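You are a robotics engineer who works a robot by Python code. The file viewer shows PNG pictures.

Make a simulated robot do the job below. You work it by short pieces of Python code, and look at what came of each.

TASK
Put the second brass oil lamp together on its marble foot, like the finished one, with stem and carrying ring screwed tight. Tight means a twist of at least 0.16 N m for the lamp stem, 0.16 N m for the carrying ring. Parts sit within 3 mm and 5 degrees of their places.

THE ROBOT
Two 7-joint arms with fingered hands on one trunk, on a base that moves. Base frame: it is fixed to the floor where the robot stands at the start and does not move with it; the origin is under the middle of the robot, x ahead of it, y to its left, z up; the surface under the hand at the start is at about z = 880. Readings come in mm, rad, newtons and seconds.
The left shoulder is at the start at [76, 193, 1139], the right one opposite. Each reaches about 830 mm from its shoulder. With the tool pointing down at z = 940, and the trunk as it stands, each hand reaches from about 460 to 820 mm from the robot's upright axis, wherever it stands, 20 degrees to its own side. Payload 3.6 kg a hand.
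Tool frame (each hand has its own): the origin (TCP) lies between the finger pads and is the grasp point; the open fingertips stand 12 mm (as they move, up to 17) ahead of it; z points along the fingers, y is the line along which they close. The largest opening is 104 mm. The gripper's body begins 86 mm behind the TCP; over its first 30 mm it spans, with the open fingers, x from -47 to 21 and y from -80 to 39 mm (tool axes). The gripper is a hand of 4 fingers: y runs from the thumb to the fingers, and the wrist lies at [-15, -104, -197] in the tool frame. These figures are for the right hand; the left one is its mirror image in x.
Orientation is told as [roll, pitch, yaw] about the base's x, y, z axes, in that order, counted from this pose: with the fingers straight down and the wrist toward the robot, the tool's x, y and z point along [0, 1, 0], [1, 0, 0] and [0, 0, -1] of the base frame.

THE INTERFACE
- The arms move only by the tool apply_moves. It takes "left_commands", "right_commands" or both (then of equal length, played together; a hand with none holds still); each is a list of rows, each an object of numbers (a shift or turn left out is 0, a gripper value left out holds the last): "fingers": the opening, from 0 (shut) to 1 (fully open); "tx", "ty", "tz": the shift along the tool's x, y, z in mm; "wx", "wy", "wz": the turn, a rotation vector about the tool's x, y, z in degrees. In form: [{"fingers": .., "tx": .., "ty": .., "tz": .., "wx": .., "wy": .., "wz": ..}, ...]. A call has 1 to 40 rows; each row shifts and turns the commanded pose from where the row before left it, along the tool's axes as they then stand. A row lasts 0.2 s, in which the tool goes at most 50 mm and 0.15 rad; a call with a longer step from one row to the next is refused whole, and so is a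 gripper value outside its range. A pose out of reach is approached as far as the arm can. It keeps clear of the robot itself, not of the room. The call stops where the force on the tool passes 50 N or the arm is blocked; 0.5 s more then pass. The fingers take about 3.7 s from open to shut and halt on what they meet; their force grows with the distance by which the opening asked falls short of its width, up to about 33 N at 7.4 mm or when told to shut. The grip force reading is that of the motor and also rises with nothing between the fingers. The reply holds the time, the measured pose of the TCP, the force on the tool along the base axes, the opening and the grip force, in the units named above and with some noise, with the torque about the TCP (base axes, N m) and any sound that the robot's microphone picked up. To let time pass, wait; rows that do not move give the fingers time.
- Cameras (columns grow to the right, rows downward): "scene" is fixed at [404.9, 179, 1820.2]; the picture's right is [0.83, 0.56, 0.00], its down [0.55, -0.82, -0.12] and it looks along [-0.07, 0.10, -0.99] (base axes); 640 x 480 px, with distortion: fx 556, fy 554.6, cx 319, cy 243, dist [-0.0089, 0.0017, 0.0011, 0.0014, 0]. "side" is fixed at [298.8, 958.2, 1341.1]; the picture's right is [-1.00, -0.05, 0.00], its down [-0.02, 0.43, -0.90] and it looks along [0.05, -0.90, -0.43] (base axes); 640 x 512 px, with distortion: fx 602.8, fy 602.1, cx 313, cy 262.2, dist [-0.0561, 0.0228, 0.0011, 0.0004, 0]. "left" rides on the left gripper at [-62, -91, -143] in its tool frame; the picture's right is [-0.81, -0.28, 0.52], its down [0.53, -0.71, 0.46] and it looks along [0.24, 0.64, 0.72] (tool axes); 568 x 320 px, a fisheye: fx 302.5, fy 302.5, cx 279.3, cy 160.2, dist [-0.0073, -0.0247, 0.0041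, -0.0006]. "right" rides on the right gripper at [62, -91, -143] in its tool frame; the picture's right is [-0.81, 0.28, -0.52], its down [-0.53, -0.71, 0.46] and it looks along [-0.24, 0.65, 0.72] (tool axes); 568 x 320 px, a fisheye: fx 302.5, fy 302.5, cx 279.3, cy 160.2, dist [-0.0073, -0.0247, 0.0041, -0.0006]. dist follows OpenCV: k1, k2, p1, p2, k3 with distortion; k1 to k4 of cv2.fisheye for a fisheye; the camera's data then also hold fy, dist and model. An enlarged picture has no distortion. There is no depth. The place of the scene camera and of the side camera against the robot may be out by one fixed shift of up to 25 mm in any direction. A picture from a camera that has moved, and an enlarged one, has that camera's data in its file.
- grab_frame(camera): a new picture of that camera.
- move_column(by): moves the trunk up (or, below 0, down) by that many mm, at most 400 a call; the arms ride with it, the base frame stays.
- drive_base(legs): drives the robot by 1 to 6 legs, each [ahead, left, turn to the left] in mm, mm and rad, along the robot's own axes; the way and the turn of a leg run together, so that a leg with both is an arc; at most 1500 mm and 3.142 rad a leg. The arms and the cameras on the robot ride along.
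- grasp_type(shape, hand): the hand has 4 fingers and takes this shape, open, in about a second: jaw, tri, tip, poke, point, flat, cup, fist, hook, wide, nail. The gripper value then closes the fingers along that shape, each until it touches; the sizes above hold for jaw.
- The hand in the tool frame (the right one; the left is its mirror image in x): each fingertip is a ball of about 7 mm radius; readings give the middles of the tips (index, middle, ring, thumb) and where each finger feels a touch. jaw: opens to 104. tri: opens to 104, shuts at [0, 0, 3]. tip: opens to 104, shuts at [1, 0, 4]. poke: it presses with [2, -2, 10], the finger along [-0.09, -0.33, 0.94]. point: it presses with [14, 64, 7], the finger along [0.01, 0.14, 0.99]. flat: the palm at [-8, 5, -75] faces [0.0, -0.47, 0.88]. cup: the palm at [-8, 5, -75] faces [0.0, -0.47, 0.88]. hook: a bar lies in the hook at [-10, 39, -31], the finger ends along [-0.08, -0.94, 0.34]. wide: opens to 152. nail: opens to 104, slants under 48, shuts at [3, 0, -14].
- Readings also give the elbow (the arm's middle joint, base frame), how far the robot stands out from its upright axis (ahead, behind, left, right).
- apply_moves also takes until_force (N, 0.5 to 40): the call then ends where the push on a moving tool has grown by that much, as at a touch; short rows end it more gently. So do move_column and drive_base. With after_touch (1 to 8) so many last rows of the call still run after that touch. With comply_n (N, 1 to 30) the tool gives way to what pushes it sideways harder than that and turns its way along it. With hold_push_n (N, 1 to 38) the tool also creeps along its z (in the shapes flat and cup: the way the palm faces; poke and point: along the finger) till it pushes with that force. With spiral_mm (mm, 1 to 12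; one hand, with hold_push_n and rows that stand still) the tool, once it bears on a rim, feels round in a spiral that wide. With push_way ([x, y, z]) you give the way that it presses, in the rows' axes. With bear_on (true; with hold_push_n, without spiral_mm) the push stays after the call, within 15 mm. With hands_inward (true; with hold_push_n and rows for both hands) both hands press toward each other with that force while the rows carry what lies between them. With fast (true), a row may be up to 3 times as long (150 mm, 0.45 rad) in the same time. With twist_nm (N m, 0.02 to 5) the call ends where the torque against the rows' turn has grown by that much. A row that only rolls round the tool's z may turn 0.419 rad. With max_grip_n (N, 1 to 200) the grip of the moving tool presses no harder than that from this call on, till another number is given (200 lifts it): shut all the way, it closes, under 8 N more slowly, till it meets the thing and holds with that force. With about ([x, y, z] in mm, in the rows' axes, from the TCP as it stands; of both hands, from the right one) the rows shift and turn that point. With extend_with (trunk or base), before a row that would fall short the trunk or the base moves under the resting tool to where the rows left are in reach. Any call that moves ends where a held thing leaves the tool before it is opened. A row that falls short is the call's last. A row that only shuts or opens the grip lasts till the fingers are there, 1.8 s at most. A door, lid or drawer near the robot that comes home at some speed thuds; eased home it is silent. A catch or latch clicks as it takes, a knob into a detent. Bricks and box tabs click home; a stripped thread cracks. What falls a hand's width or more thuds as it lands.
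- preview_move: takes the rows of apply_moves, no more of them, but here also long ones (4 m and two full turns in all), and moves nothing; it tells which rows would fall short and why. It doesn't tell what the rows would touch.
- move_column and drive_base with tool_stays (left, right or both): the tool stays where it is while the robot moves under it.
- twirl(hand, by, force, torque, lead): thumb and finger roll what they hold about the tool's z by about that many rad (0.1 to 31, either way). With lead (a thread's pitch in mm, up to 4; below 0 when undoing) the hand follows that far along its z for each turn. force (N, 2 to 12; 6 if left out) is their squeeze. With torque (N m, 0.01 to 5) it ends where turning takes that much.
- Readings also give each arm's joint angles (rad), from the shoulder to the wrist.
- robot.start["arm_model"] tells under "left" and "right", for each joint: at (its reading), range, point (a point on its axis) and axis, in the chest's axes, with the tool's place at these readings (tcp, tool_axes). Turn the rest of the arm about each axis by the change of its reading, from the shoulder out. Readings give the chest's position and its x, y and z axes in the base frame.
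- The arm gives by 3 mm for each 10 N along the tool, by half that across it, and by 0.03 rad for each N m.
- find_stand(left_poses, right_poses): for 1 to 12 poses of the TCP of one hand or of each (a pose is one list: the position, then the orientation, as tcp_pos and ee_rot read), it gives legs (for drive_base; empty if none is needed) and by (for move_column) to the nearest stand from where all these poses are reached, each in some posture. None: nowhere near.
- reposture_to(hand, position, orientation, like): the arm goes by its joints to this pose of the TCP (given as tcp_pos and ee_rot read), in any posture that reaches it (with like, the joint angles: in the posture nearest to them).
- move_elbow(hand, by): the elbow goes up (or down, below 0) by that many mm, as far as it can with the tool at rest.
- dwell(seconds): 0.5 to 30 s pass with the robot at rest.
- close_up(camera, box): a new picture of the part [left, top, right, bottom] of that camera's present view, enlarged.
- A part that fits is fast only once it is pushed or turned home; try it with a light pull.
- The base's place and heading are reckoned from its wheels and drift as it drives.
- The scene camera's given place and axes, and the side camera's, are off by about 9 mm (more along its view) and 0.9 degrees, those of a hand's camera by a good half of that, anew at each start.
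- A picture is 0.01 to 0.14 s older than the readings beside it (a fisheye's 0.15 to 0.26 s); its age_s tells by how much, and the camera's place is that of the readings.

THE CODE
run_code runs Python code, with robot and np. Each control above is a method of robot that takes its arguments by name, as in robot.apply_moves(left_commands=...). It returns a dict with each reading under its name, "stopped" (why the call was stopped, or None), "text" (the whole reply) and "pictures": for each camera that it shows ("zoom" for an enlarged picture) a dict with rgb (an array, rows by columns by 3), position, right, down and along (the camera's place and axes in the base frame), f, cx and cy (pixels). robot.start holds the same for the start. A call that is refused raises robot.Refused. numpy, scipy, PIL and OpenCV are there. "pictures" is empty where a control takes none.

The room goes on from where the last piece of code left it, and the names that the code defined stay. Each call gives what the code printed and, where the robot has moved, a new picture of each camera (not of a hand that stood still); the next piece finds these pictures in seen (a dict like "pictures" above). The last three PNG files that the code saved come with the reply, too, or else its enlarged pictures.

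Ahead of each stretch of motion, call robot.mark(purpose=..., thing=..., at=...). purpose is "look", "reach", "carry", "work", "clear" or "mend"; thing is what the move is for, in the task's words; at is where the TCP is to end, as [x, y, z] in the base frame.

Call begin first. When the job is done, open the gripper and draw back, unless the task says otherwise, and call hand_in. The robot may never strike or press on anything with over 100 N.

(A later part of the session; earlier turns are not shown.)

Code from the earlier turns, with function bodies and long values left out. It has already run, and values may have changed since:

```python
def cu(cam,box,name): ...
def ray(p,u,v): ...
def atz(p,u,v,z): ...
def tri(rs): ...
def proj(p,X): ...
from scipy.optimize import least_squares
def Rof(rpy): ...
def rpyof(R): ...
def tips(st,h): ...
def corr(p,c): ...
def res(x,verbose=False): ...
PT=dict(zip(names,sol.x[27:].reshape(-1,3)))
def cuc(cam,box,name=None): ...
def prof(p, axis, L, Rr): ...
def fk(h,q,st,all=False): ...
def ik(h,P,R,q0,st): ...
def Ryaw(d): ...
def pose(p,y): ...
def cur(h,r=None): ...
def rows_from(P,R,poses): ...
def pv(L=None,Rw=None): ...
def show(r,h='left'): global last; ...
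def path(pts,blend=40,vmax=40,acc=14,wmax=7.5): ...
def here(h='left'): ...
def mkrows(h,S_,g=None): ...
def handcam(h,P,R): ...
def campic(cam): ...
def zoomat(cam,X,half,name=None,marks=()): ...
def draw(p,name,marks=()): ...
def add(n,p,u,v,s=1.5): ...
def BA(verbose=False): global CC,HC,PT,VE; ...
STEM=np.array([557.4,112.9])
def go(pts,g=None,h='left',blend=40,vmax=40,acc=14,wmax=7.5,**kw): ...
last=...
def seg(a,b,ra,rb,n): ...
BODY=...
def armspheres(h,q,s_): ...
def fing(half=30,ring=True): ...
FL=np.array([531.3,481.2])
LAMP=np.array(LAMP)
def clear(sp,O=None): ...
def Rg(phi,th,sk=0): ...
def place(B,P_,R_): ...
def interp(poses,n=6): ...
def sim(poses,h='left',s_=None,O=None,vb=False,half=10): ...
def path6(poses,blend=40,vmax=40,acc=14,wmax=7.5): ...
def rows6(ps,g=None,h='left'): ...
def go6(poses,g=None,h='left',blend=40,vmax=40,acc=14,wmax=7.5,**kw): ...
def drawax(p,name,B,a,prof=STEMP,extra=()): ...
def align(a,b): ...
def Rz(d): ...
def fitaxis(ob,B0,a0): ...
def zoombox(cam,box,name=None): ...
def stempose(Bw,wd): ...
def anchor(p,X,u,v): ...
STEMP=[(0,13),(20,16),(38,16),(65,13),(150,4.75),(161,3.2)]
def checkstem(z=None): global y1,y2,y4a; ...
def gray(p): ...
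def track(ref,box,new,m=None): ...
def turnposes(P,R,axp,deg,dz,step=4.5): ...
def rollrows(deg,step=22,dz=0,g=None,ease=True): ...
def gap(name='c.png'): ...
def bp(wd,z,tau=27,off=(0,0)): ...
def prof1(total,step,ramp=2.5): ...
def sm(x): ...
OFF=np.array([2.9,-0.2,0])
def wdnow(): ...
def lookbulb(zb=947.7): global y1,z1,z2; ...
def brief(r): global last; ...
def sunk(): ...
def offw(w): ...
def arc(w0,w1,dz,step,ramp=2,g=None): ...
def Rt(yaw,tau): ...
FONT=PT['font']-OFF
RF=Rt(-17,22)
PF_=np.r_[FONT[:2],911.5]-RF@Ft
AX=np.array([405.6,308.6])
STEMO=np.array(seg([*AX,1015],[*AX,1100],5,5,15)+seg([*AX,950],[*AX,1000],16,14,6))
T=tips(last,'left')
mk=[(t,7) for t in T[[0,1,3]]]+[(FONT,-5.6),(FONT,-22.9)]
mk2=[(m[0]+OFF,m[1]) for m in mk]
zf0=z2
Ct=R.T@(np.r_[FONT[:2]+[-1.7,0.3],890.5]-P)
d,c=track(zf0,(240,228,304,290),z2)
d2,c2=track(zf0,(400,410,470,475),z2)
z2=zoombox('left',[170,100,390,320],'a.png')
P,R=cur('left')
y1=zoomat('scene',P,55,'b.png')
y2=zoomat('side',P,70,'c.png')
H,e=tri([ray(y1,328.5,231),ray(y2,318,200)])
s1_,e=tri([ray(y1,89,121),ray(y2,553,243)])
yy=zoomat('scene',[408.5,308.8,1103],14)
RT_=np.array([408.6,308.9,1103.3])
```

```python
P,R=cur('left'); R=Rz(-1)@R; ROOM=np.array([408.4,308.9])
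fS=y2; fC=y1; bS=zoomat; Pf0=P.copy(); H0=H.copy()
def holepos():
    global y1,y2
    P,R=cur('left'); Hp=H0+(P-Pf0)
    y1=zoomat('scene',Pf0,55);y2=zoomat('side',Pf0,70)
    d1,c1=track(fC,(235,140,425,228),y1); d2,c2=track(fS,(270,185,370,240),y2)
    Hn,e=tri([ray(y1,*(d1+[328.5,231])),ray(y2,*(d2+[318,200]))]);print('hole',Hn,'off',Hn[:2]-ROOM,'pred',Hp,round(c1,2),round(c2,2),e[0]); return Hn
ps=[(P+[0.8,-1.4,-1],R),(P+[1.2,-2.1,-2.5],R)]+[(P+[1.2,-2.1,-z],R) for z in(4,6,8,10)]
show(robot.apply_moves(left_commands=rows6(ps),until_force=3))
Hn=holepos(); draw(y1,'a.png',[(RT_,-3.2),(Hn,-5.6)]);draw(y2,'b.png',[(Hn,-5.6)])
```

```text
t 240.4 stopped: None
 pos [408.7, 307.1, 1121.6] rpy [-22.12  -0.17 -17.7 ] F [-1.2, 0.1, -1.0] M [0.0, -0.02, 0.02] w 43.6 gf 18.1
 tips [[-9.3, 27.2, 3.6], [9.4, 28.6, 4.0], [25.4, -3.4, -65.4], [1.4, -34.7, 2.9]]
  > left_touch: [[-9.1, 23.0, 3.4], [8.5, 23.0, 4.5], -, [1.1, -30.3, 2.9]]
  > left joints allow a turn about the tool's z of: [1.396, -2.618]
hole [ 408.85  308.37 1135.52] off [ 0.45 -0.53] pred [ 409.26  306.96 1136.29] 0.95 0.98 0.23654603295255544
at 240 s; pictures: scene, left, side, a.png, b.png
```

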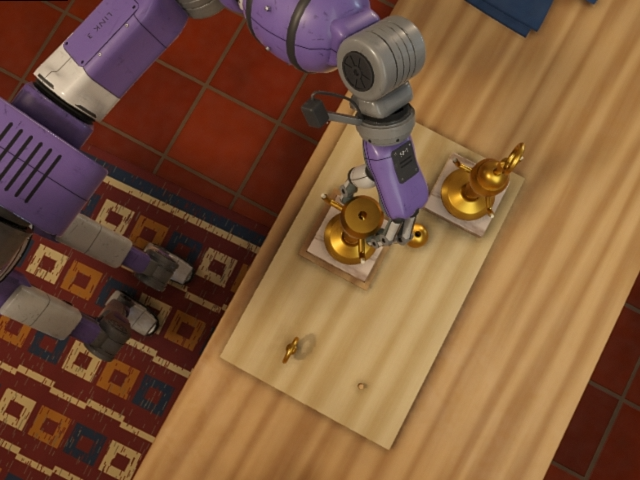

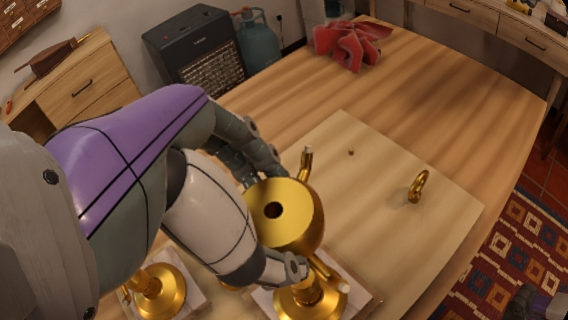

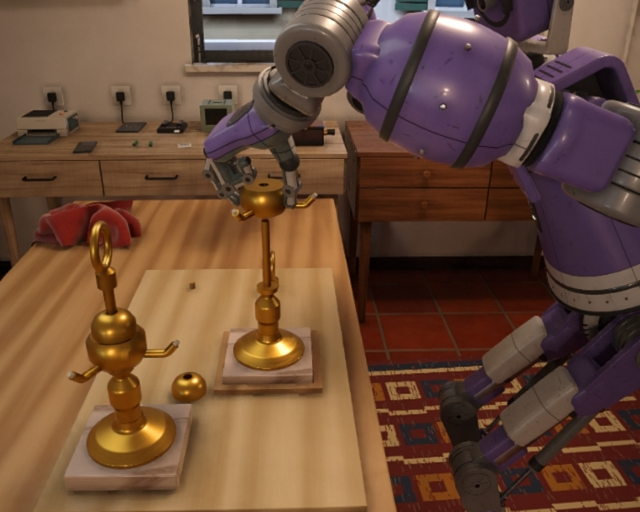

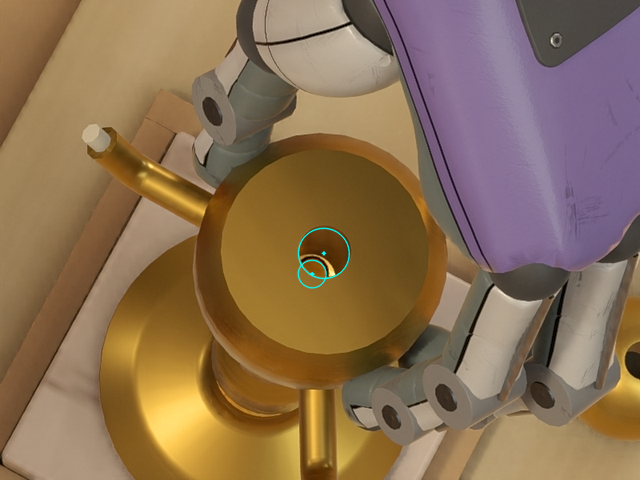

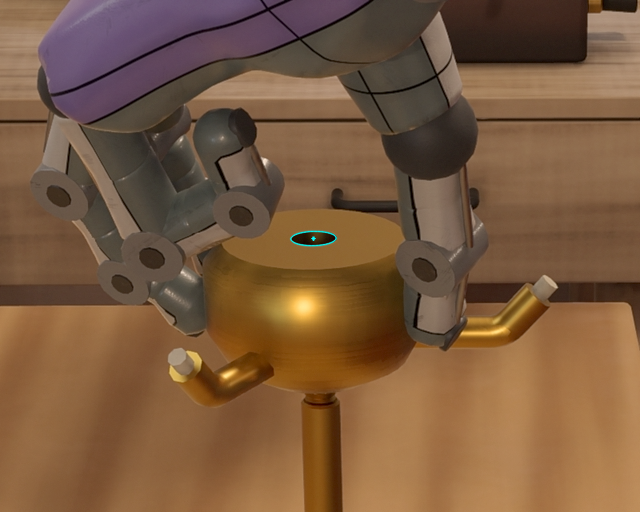

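```python
P,R=cur('left')
zs=[2,4,6,9,13]+list(range(18,84,5))+[86,88,89.5,91,92,93,94]
ps=[(P+[-0.4,0.6,-z],R) for z in zs]
show(robot.apply_moves(left_commands=rows6(ps),until_force=4))
P,R=cur('left')
mk=[(np.r_[ROOM,1045.3],-22.9)]
y1=zoomat('scene',P,55,'a.png',mk);y2=zoomat('side',P+[0,0,10],80,'b.png',mk)
```

```text
t 245.9 stopped: None
 pos [407.9, 309.2, 1028.5] rpy [-22.06  -0.23 -17.7 ] F [-0.5, -0.1, 0.9] M [-0.03, 0.01, 0.0] w 43.3 gf 17.9
 tips [[-7.9, 27.4, 4.0], [9.1, 27.2, 4.0], [25.4, -3.4, -65.4], [-0.3, -34.7, 2.7]]
  > left_touch: [[-8.4, 23.8, 3.7], [8.8, 22.9, 4.0], -, [-0.1, -30.7, 3.0]]
  > left joints allow a turn about the tool's z of: [1.571, -3.142]
at 246 s; pictures: scene, left, side, a.png, b.png
```

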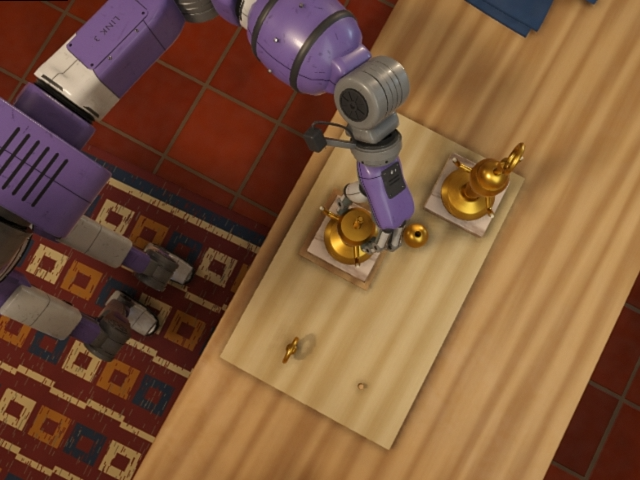

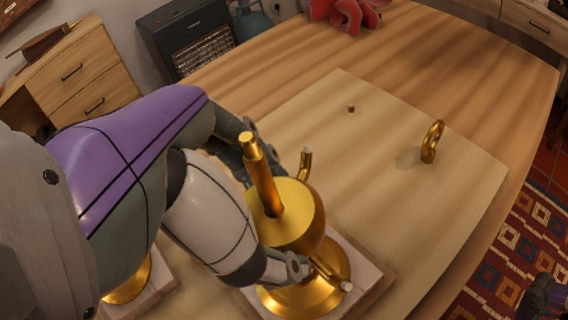

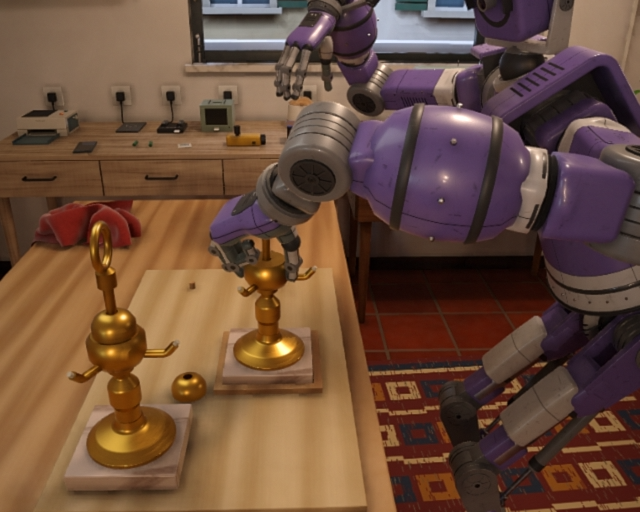

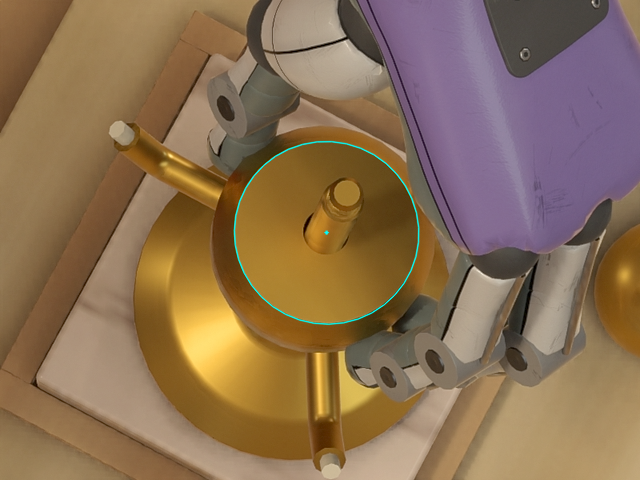

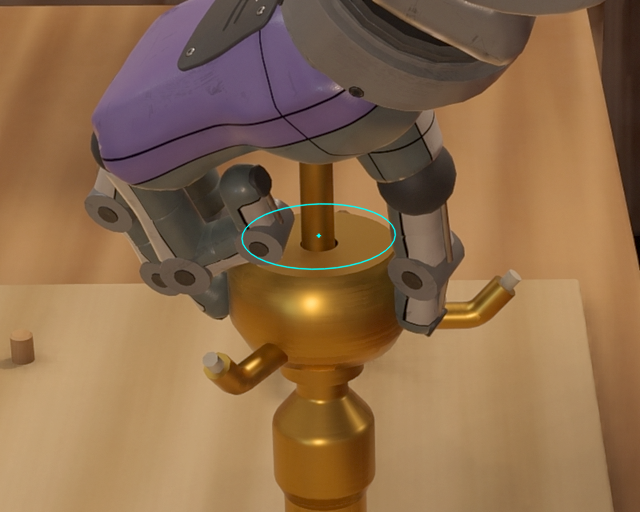

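```python
s1_,e=tri([ray(y1,120,131),ray(y2,513,277)]); H,e2=tri([ray(y1,326.5,233),ray(y2,319.5,243)]);print(s1_,H,np.degrees(np.arctan2(*(s1_-H)[1::-1])))
P,R=cur('left'); print('local offset room-reading',np.r_[H[:2],H[2]-38]-(P+R@Ct))
sh2=np.r_[AX+[1,0]-(FL-OFF[:2]),0,0]
L2=np.vstack([LAMP[[0,1,2,3,4,5]]+sh2,LAMP[10:32]+sh2,STEMO,seg([456,369,908],[466,259,908],5,5,12),seg([346,358,908],[456,369,908],5,5,12)])
ALL=np.vstack([LAMP,L2,seg([480,419,908],[587,430,908],5,5,12)])
LID=PT['lid']-OFF; Lt=np.array([0.3,-1,3.5])
for yaw in range(-75,-19,5):
    R_=Ryaw(yaw);P_=np.r_[LID[:2],900]-R_@Lt
    ps=[(P_+[0,0,z],R_) for z in(230,200,170,140,110,80,50,25,0)]
    o,q=sim(ps,half=36,O=ALL);print(yaw,o[:,0].max().round(1),np.round(o[:,1]),np.round(o[:,2]))
s5b=zoomat('side',[498.5,375.1,903],28)
drawax(s5b,'a.png',np.r_[PT['lid'][:2],891],[0,0,1],[(0,21),(8,21),(15,18.5),(21,12.5),(24,5.6)])
s3b=zoomat('side',[531.3,481.2,1055],36,'b.png')
```

```text
[ 350.38  303.9  1030.73] [ 408.35  309.11 1042.79] -174.86851339801697
local offset room-reading [2.53 0.1  0.6 ]
-75 5.5 [ 66.  48.  36.  17.   4. -13. -25. -28. -18.] [47. 45. 45. 47. 40. 39. 32.  9. -2.]
-70 0.1 [ 65.  51.  37.  18.   8.  -7. -17. -19. -11.] [50. 48. 48. 50. 42. 42. 32.  9. -2.]
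-65 0.0 [ 68.  54.  39.  20.  12.   0.  -8. -10.  -3.] [53. 51. 51. 53. 46. 45. 32.  9. -1.]
-60 0.0 [70. 57. 40. 23. 15.  7.  0. -1.  5.] [56. 55. 54. 53. 49. 48. 33. 10.  1.]
-55 0.0 [73. 60. 43. 25. 18. 14.  9.  7.  8.] [60. 58. 57. 50. 49. 47. 33. 12.  3.]
-50 0.0 [76. 63. 45. 29. 22. 21. 17. 16. 10.] [64. 62. 59. 47. 46. 44. 34. 13.  6.]
-45 0.0 [79. 65. 46. 32. 26. 28. 26. 24. 14.] [67. 65. 56. 44. 42. 40. 36. 16.  9.]
-40 0.0 [82. 66. 47. 36. 30. 34. 30. 24. 18.] [71. 69. 54. 41. 38. 37. 37. 18. 13.]
-35 0.0 [85. 65. 49. 37. 34. 32. 27. 21. 17.] [74. 72. 51. 38. 35. 33. 37. 20. 16.]
-30 0.0 [85. 65. 49. 39. 38. 29. 24. 17. 13.] [70. 72. 49. 35. 31. 30. 34. 19. 14.]
-25 0.0 [83. 64. 49. 41. 40. 25. 21. 13.  8.] [66. 70. 47. 33. 27. 26. 31. 16. 11.]
-20 0.0 [80. 62. 48. 41. 39. 22. 18.  9.  2.] [62. 68. 45. 30. 23. 23. 28. 14.  9.]
at 246 s; pictures: a.png, b.png
```

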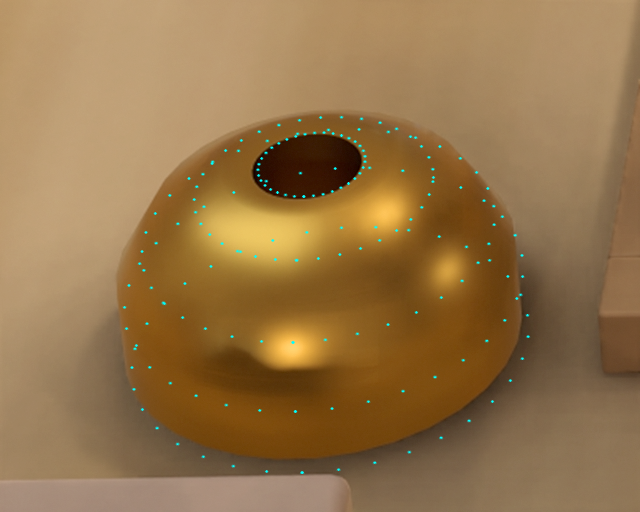

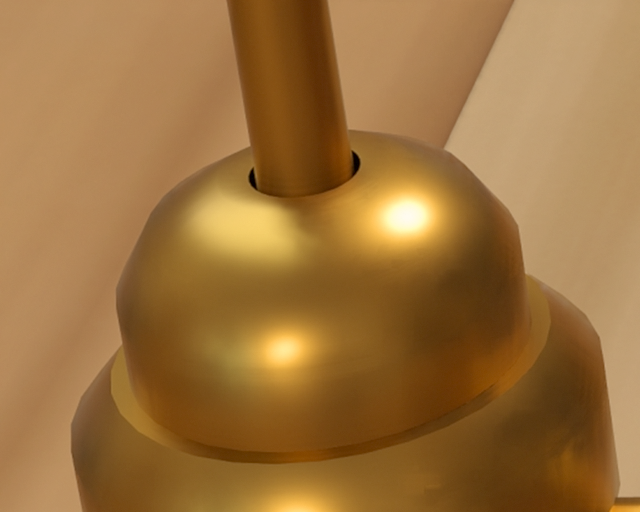

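```python
P,R=cur('left'); RL=Ryaw(-38); PL=np.r_[LID[:2]+[0.5,0],901]-RL@Lt
way=[(P+[0,0,55],R),(np.r_[PL[:2],1085],RL),(PL+[0,0,42],RL)]
ps=path6([(P,R)]+way,blend=[25,45],vmax=25,acc=8)
o,q=sim(ps,half=46,O=ALL);print(len(ps),np.round(o[:,1]),np.round(o[:,2]))
t=pv(rows6(ps+[(PL,RL)]));print(t)
if t.startswith('every') and o[3:,1:3].min()>14:
    robot.mark(purpose='clear',thing='oil font of the lamp',at=list(map(float,P+[0,0,55])))
    show(robot.apply_moves(left_commands=[{'fingers':0.72}]))
    robot.mark(purpose='reach',thing='domed lid of the lamp',at=list(map(float,PL)))
    rows=rows6(ps)
    rows[7]['fingers']=0.58
    show(robot.apply_moves(left_commands=rows))
    print(clear(armspheres('left',last['left_joint angles'],last),ALL))
    T=tips(last,'left')
    mk=[(t,7) for t in T[[0,1,3]]]+[(LID,-5.6)]
    mk2=[(m[0]+OFF,m[1]) for m in mk]
    z2=zoombox('left',[170,100,390,320]);draw(z2,'a.png',mk);y1=zoomat('scene',[450,400,1050],110,'b.png',[(s[:3]+OFF,s[3]) for s in place(BODY,*cur('left'))[[0,1,2,14,15]]]);y2=zoomat('side',[450,400,1020],130,'c.png',mk2)
```

```text
14 [16. 24. 35. 44. 54. 69. 58. 42. 34. 31. 35. 31. 29. 28.] [ 8. 12. 24. 26. 35. 40. 43. 42. 39. 38. 36. 36. 36. 32.]
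every row is in reach
t 247.3 stopped: None
 pos [408.9, 309.3, 1028.3] rpy [-22.06  -0.11 -17.7 ] F [-0.2, -0.4, -0.3] M [0.02, -0.02, 0.0] w 76.0 gf 0.0
 tips [[-9.8, 44.4, 4.1], [7.4, 43.8, 4.3], [24.2, -7.2, -55.8], [-0.7, -46.0, 2.8]]
  > left_mean force: [-0.05, -0.34, 0.63]
  > left joints allow a turn about the tool's z of: [1.571, -3.142]
t 250.6 stopped: None
 pos [498.6, 374.7, 947.8] rpy [  0.23   0.29 -38.16] F [0.0, 0.2, -0.5] M [0.03, 0.0, -0.03] w 60.5 gf 0.0
 tips [[-9.0, 36.9, 4.5], [8.1, 37.3, 3.4], [25.3, -7.6, -54.0], [0.3, -37.5, 3.2]]
  > left joints allow a turn about the tool's z of: [0.698, -3.142]
(np.float64(28.35221662299758), np.int64(11), np.int64(65))
at 251 s; pictures: scene, left, side, a.png, b.png, c.png
```

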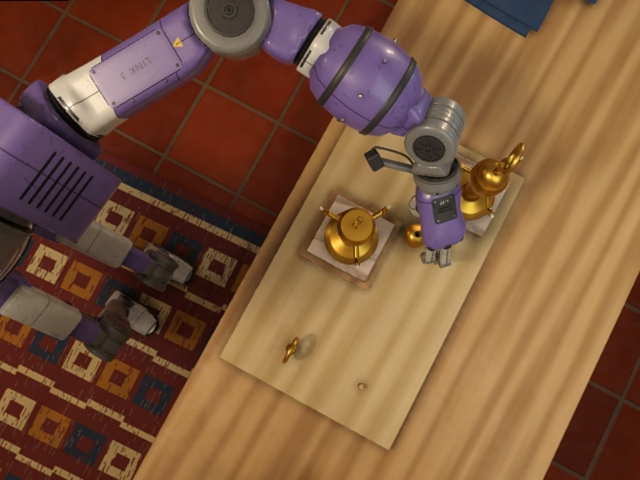

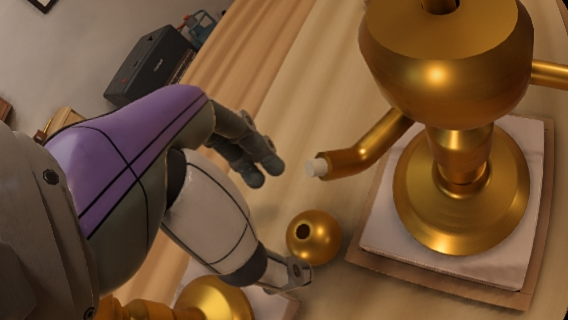

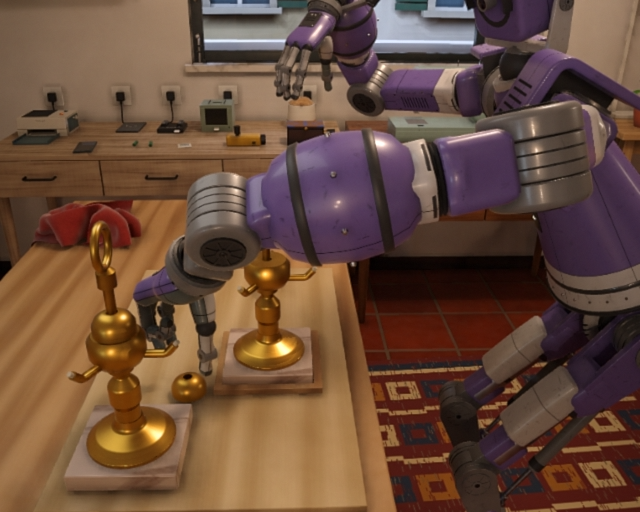

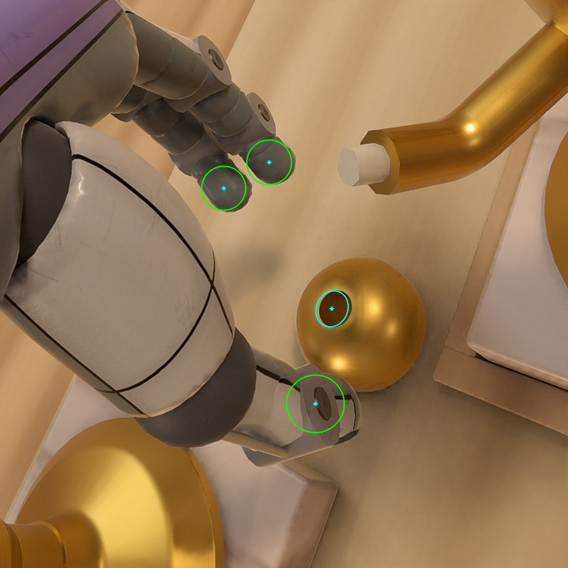

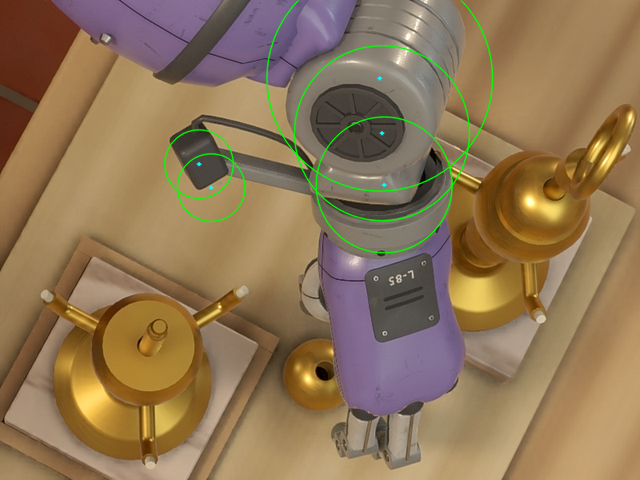

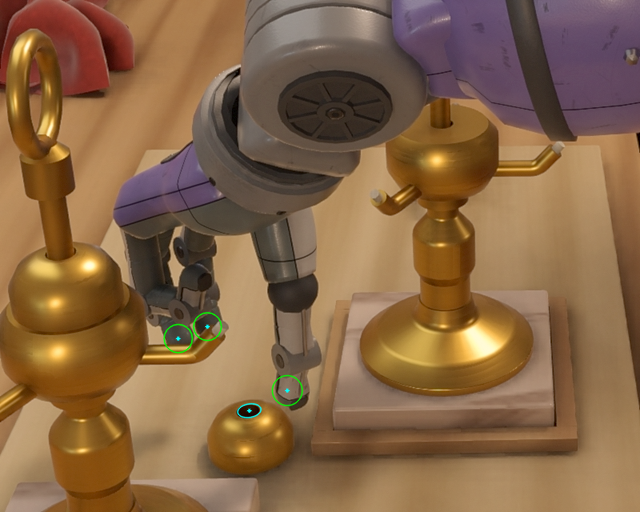

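```python
go6([(PL+[0.3,0,20],RL),(PL+[0.3,0,0],RL)],blend=10,vmax=5,acc=3,until_force=3)
print(clear(armspheres('left',last['left_joint angles'],last),ALL))
if cur('left')[0][2]<907:
    show(robot.apply_moves(left_commands=[{'fingers':0},{},{},{},{}],max_grip_n=11))
T=tips(last,'left');print(T)
mk=[(t,7) for t in T[[0,1,3]]]+[(LID,-5.6)]
mk2=[(m[0]+OFF,m[1]) for m in mk]
z2=zoombox('left',[170,100,390,320]);draw(z2,'a.png',mk);y2=zoomat('side',LID+[0,0,10],60,'b.png');y4=zoomat('right',LID,25,'c.png')
```

```text
t 252.9 stopped: None
 pos [495.2, 374.5, 905.0] rpy [  0.11  -0.23 -38.04] F [0.1, -0.2, 0.0] M [0.01, 0.03, 0.0] w 60.5 gf 0.0
 tips [[-9.0, 36.9, 4.5], [8.1, 37.3, 3.4], [25.3, -7.6, -54.0], [0.3, -37.5, 3.2]]
  > left joints allow a turn about the tool's z of: [0.698, -0.349]
(np.float64(18.578869531312428), np.int64(3), np.int64(65))
t 255.3 stopped: None
 pos [495.0, 374.5, 905.0] rpy [  0.11  -0.23 -38.04] F [1.0, 0.0, -0.1] M [-0.03, -0.01, 0.01] w 33.6 gf 7.6
 tips [[-9.1, 22.1, 3.4], [8.9, 22.9, 3.4], [24.8, -5.8, -63.8], [-1.2, -28.6, 3.5]]
  > left_mean force: [-0.08, -0.14, 0.07]
  > left_touch: [[-8.1, 17.1, 4.4], [5.9, 18.7, 4.2], -, [-0.2, -22.0, 2.8]]
  > left joints allow a turn about the tool's z of: [0.698, -0.349]
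[[506.81 353.71 901.67]
 [518.53 367.39 901.71]
 [505.44 397.66 968.83]
 [471.75 391.18 901.38]]
at 255 s; pictures: scene, left, side, a.png, b.png, c.png
```

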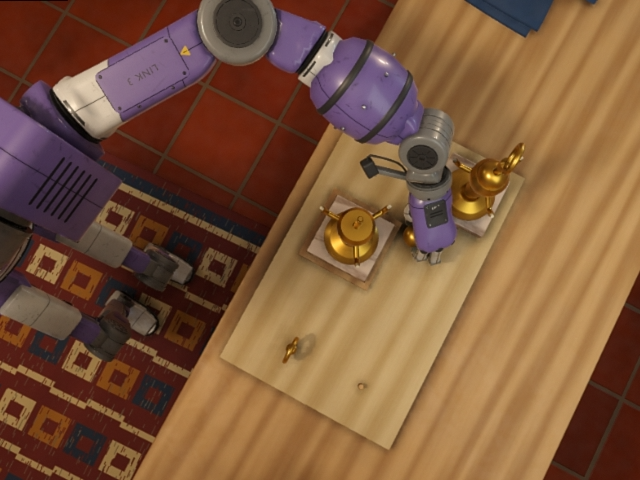

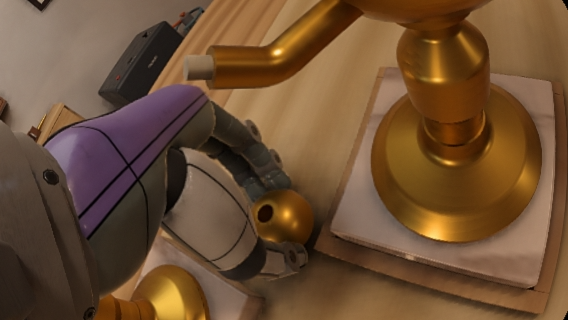

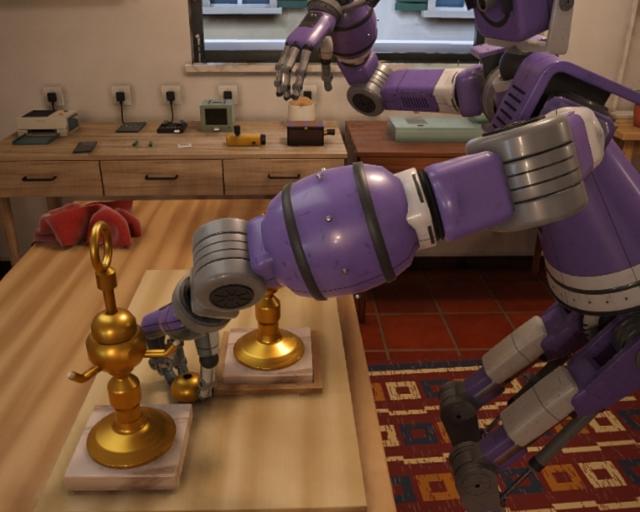

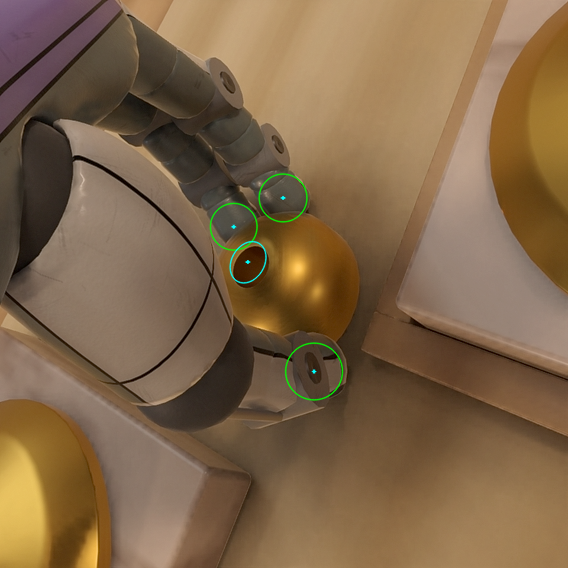

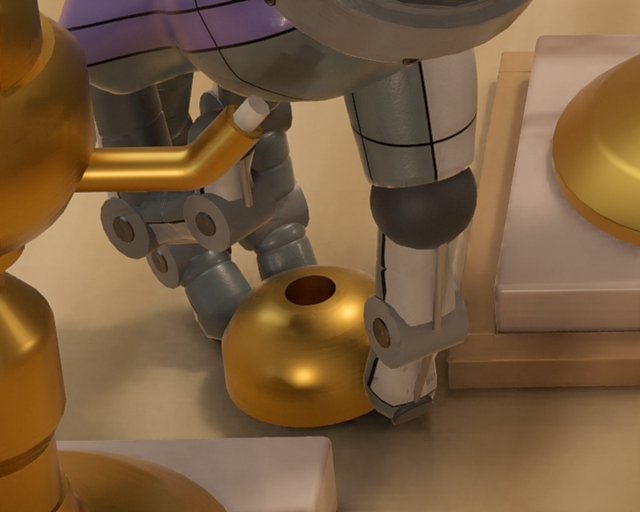

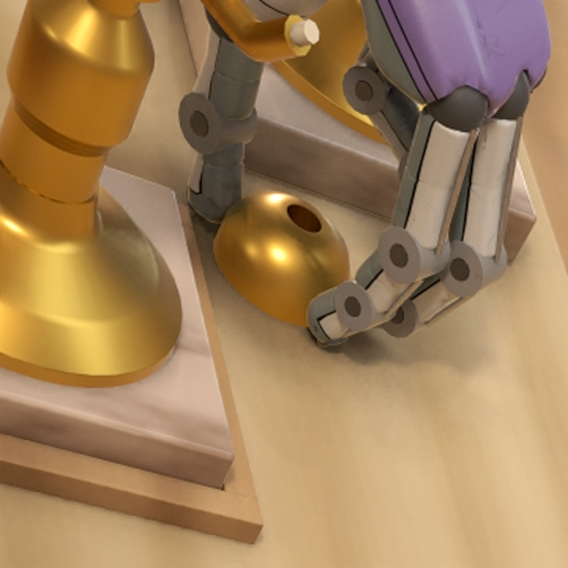

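```python
P,R=cur('left'); zl0=z2
Ct=R.T@(np.r_[LID[:2]+[-0.3,-0.3],893]-P)
AXL=ROOM-[2.5,0.1]
robot.mark(purpose='carry',thing='domed lid of the lamp',at=list(map(float,np.r_[AXL,1043]-R@Ct)))
show(robot.apply_moves(left_commands=[{}]+rows6(path6([(P,R),(P+[0,0,16],R)],vmax=8,acc=4))))
z2=zoombox('left',[170,100,390,320]); d,c=track(zl0,(230,238,285,292),z2); print(d,c)
if np.abs(d).max()<6 and not last['stopped']:
    hov=np.r_[AXL,1109]-R@Ct
    way=[(np.array([P[0],P[1],1138.]),R),(hov+[0,0,15],R),(hov,R)]
    ps=path6([cur('left')]+way,blend=[50,12],vmax=24,acc=6)
    o,q=sim(ps,half=28,O=ALL);print(o.min(0))
    t=pv(rows6(ps+[(hov-[0,0,68],R)]));print(t)
    if t.startswith('every') and o[:,1].min()>15: show(robot.apply_moves(left_commands=rows6(ps)))
z2=zoombox('left',[170,100,390,320],'a.png'); print(track(zl0,(230,238,285,292),z2))
P,R=cur('left')
y1=zoomat('scene',P,45,'b.png');y2=zoomat('side',P,55,'c.png')
```

```text
t 256.6 stopped: None
 pos [494.2, 373.5, 919.6] rpy [  0.11  -0.23 -38.04] F [0.5, -0.7, -0.4] M [0.03, -0.02, 0.01] w 33.6 gf 7.4
 tips [[-9.1, 22.1, 3.4], [8.9, 22.9, 3.4], [25.1, -4.9, -64.9], [-1.2, -28.6, 3.5]]
  > left_touch: [[-8.2, 17.4, 3.8], [6.7, 18.7, 4.5], -, [0.1, -22.0, 3.8]]
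  > left joints allow a turn about the tool's z of: [0.698, -0.524]
[0.18 0.21] 0.9890138506889343
[  0.    19.42  17.83 970.36]
every row is in reach
t 260.5 stopped: None
 pos [407.9, 308.5, 1120.9] rpy [  0.11  -0.23 -38.04] F [-0.8, -0.3, -0.5] M [0.02, 0.0, -0.01] w 32.8 gf 8.1
 tips [[-9.1, 22.1, 3.4], [8.9, 22.9, 3.4], [25.1, -3.9, -66.2], [-0.3, -27.1, 2.6]]
  > left_touch: [[-8.2, 16.7, 4.4], [7.1, 19.7, 3.2], -, [1.4, -21.9, 3.0]]
  > left joints allow a turn about the tool's z of: [1.571, -3.142]
(array([-0.71,  0.4 ], dtype=float32), 0.7990731596946716)
at 261 s; pictures: scene, left, side, a.png, b.png, c.png
```

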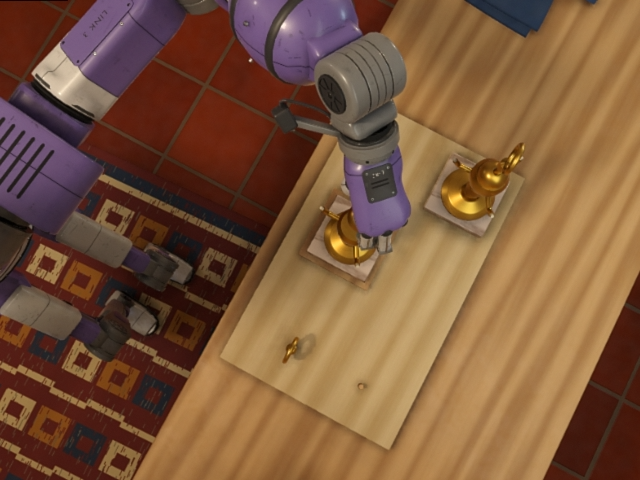

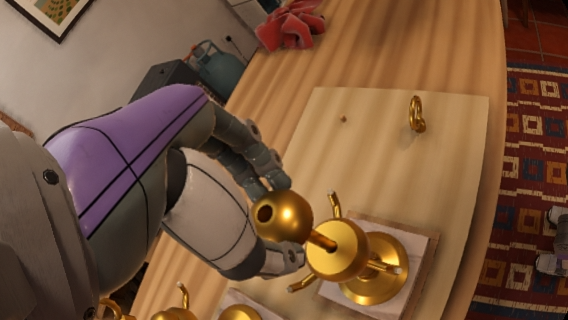

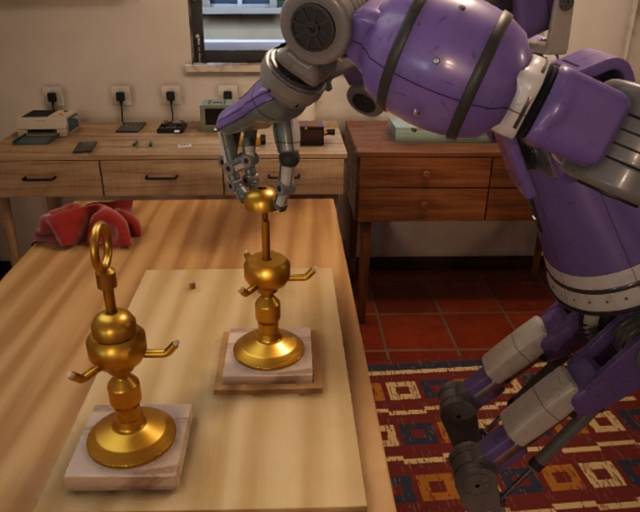

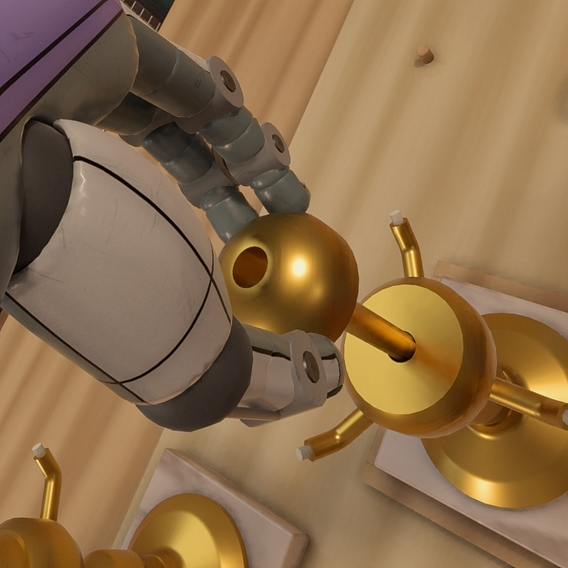

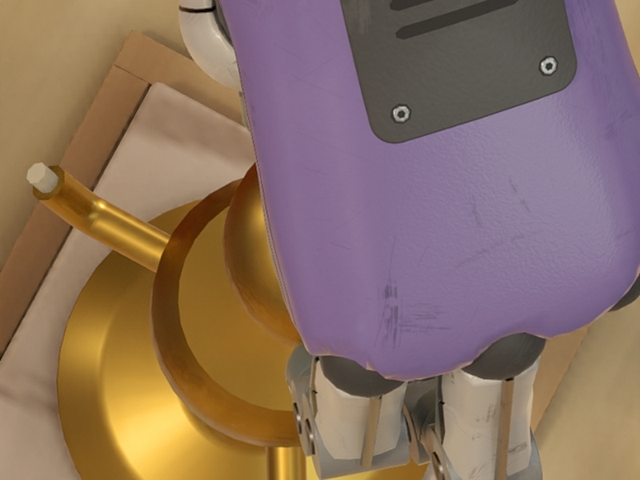

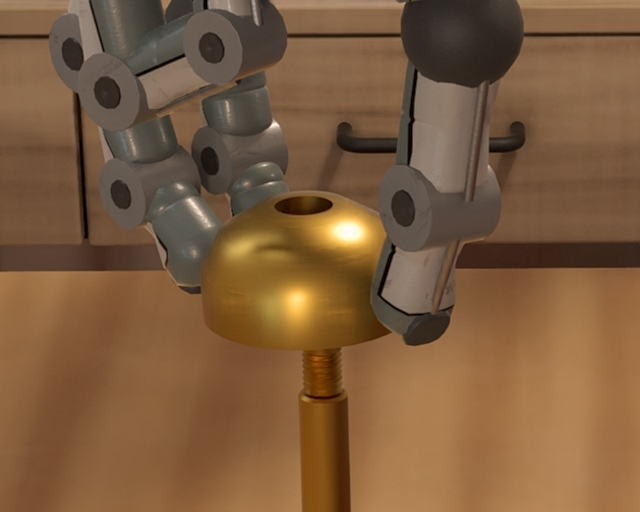

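```python
FH=np.array([408.35,309.1,1043.]); SP=[np.r_[FH[:2]+58.2*np.array([np.cos(a),np.sin(a)]),1030.7] for a in np.radians([-54.9,65.1,185.1])]
def pnp(p,pts):
    f=lambda c:np.r_[np.concatenate([proj(corr(p,c),X)-uv for X,uv in pts]),(c[:3]-OFF)/2,c[3:]/0.003]
    s=least_squares(f,np.r_[OFF,0,0,0],x_scale=[1,1,1,.005,.005,.005]);print('pnp',s.x[:3],np.degrees(s.x[3:]),s.fun[:-6]);return corr(p,s.x)
zc=pnp(z2,[(FH,(402,347)),(SP[0],(395,215)),(SP[1],(302,454)),(np.r_[STEM,901],(422,53))])
H,e=tri([ray(zc,250,267),ray(y2,304,205)]);print(H,H[:2]-ROOM,e)
LIDP=[(0,21),(10,21),(22,5.6)]
exr=[(np.r_[ROOM,1103],[0,0,1],[(0,3.2),(-11,4.75),(-60,22.9)],(255,0,255))]
drawax(zc,'a.png',H-[0,0,22],[0,0,1],LIDP,exr);drawax(y1,'b.png',H-[0,0,22],[0,0,1],LIDP,exr);drawax(y2,'c.png',H-[0,0,22],[0,0,1],LIDP,exr)
```

```text
pnp [ 4.96 -0.28  3.58] [ 0.06 -0.   -0.16] [-0.24 -0.44  0.33 -0.33 -0.83  0.47  0.88  0.17]
[ 411.31  311.56 1133.38] [2.91 2.66] [1.2258593451887292, 1.2258593451886173]
at 261 s; pictures: a.png, b.png, c.png
```

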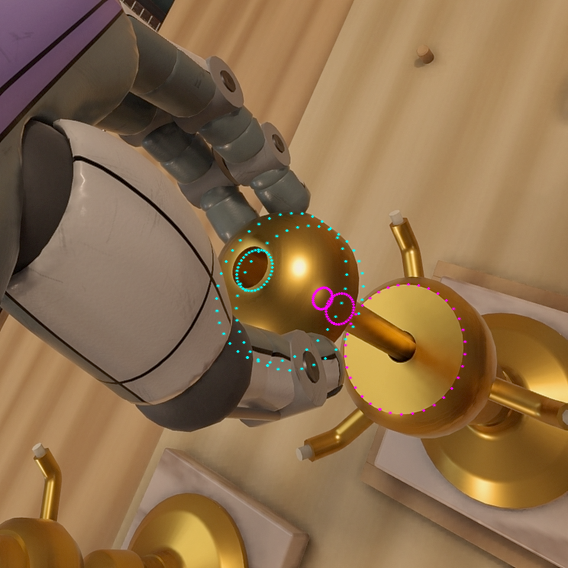

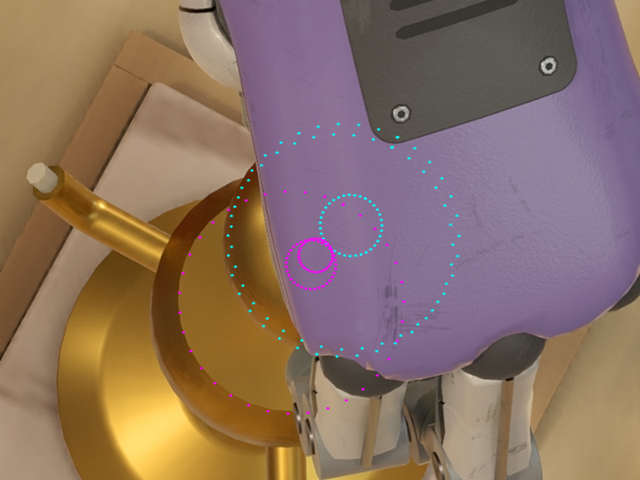

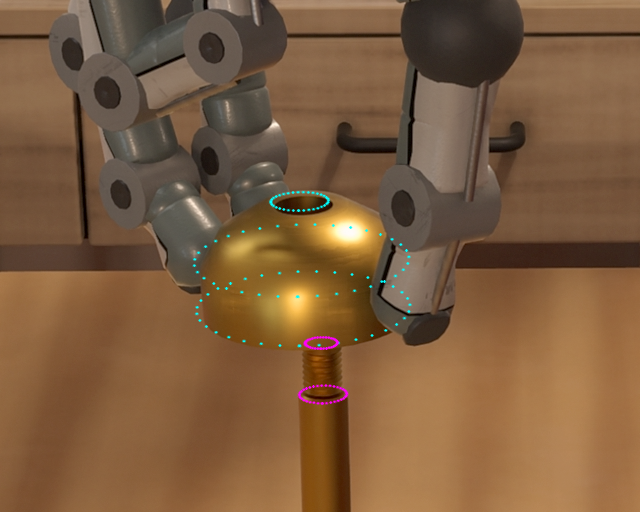

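```python
P,R=cur('left'); Pl0=P.copy(); lS=y2; lC=y1; lL=z2; H0=np.array([410.5,311.4,1132.6])
ps=[(P+[-1.3,-1.5,-1.5],R),(P+[-2.0,-2.3,-3.5],R),(P+[-2.0,-2.3,-6],R)]
show(robot.apply_moves(left_commands=rows6(ps),until_force=3))
def lidpos():
    global y1,y2,z2
    y1=zoomat('scene',Pl0,45);y2=zoomat('side',Pl0,55);z2=zoombox('left',[170,100,390,320])
    d2,c2=track(lS,(240,185,370,300),y2); d3,c3=track(lL,(385,270,500,440),z2)
    f=lambda x:np.r_[proj(lS,H0+x)-proj(lS,H0)-d2,proj(zc,FH-x)-proj(zc,FH)-d3]
    s=least_squares(f,np.zeros(3)); Hn=H0+s.x; print('lid',Hn,'off',Hn[:2]-ROOM,'reading moved',cur('left')[0]-Pl0,s.fun,round(c2,2),round(c3,2))
    B0=np.r_[ROOM,Hn[2]-22]
    drawax(y1,'b.png',B0,[0,0,1],LIDP,exr);drawax(y2,'c.png',B0,[0,0,1],LIDP,exr)
    return Hn
Hn=lidpos()
```

```text
t 261.5 stopped: None
 pos [405.1, 306.0, 1116.3] rpy [  0.11  -0.23 -38.04] F [-0.7, -0.5, -0.8] M [0.01, 0.01, 0.0] w 33.1 gf 6.9
 tips [[-9.1, 22.1, 3.4], [8.9, 22.9, 3.4], [25.1, -3.9, -66.2], [-0.3, -27.1, 2.6]]
  > left_touch: [[-8.1, 16.8, 4.1], [6.6, 19.5, 3.5], -, [0.3, -21.7, 2.8]]
  > left joints allow a turn about the tool's z of: [1.92, -3.316]
lid [ 408.47  308.74 1126.39] off [ 0.07 -0.16] reading moved [-2.8 -2.5 -4.6] [0.72 0.36 1.26 0.64] 1.0 0.96
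at 262 s; pictures: scene, left, side, b.png, c.png
```

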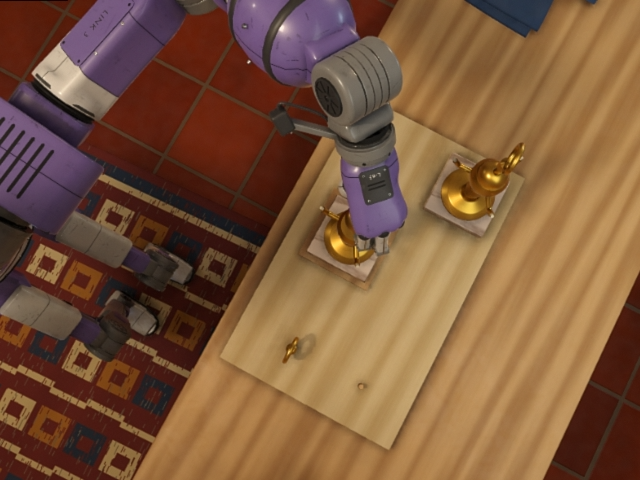

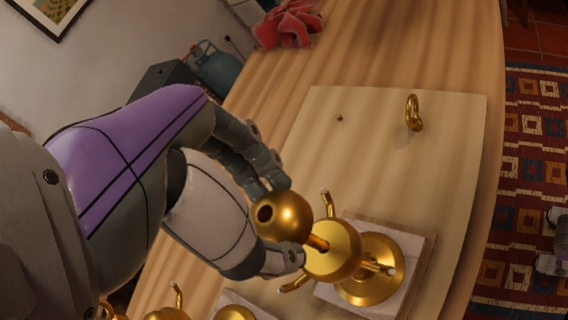

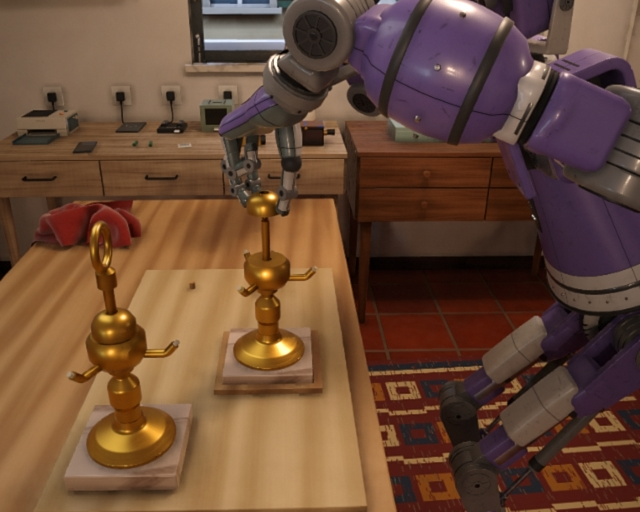

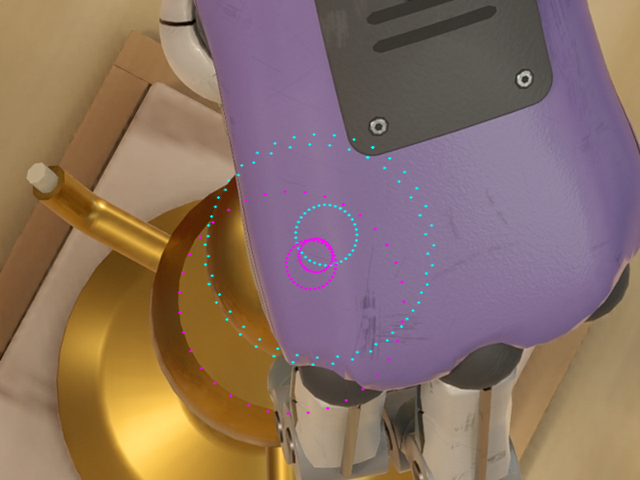

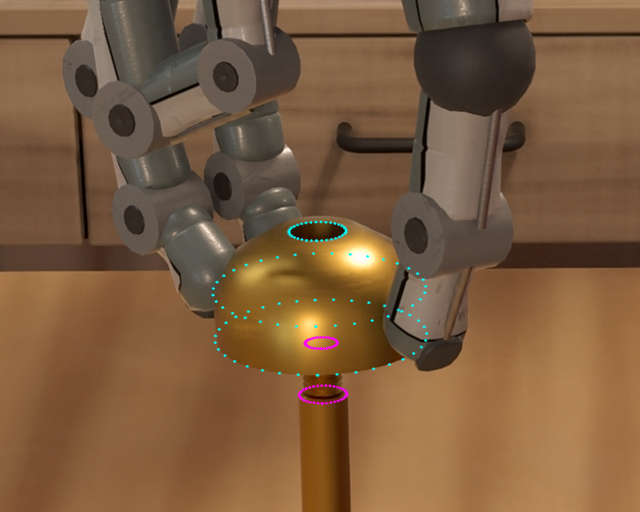

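```python
P,R=cur('left')
zs=[2,4,6,8,10,12,14,17]+list(range(21,57,5))+[59,61,62,63]
show(robot.apply_moves(left_commands=rows6([(P+[0,0.1,-z],R) for z in zs]),until_force=3))
P,R=cur('left')
y2=zoomat('side',P+[0,0,10],70); drawax(y2,'a.png',np.r_[ROOM,1043],[0,0,1],LIDP,exr)
z2=zoombox('left',[170,100,390,320],'b.png')
y1=zoomat('scene',[428,100,930],30,'c.png')
```

```text
t 266.0 stopped: None
 pos [405.1, 307.0, 1053.9] rpy [  0.11  -0.23 -38.04] F [0.6, 0.4, 1.3] M [-0.02, -0.02, 0.0] w 33.1 gf 11.0
 tips [[-9.1, 22.1, 3.4], [8.9, 22.9, 3.4], [25.1, -3.9, -66.2], [-0.7, -27.9, 2.8]]
  > left_touch: [[-8.1, 16.6, 4.7], [6.9, 18.8, 3.7], -, [-0.4, -21.6, 3.4]]
  > left joints allow a turn about the tool's z of: [2.443, -3.491]
at 266 s; pictures: scene, left, side, a.png, b.png, c.png
```

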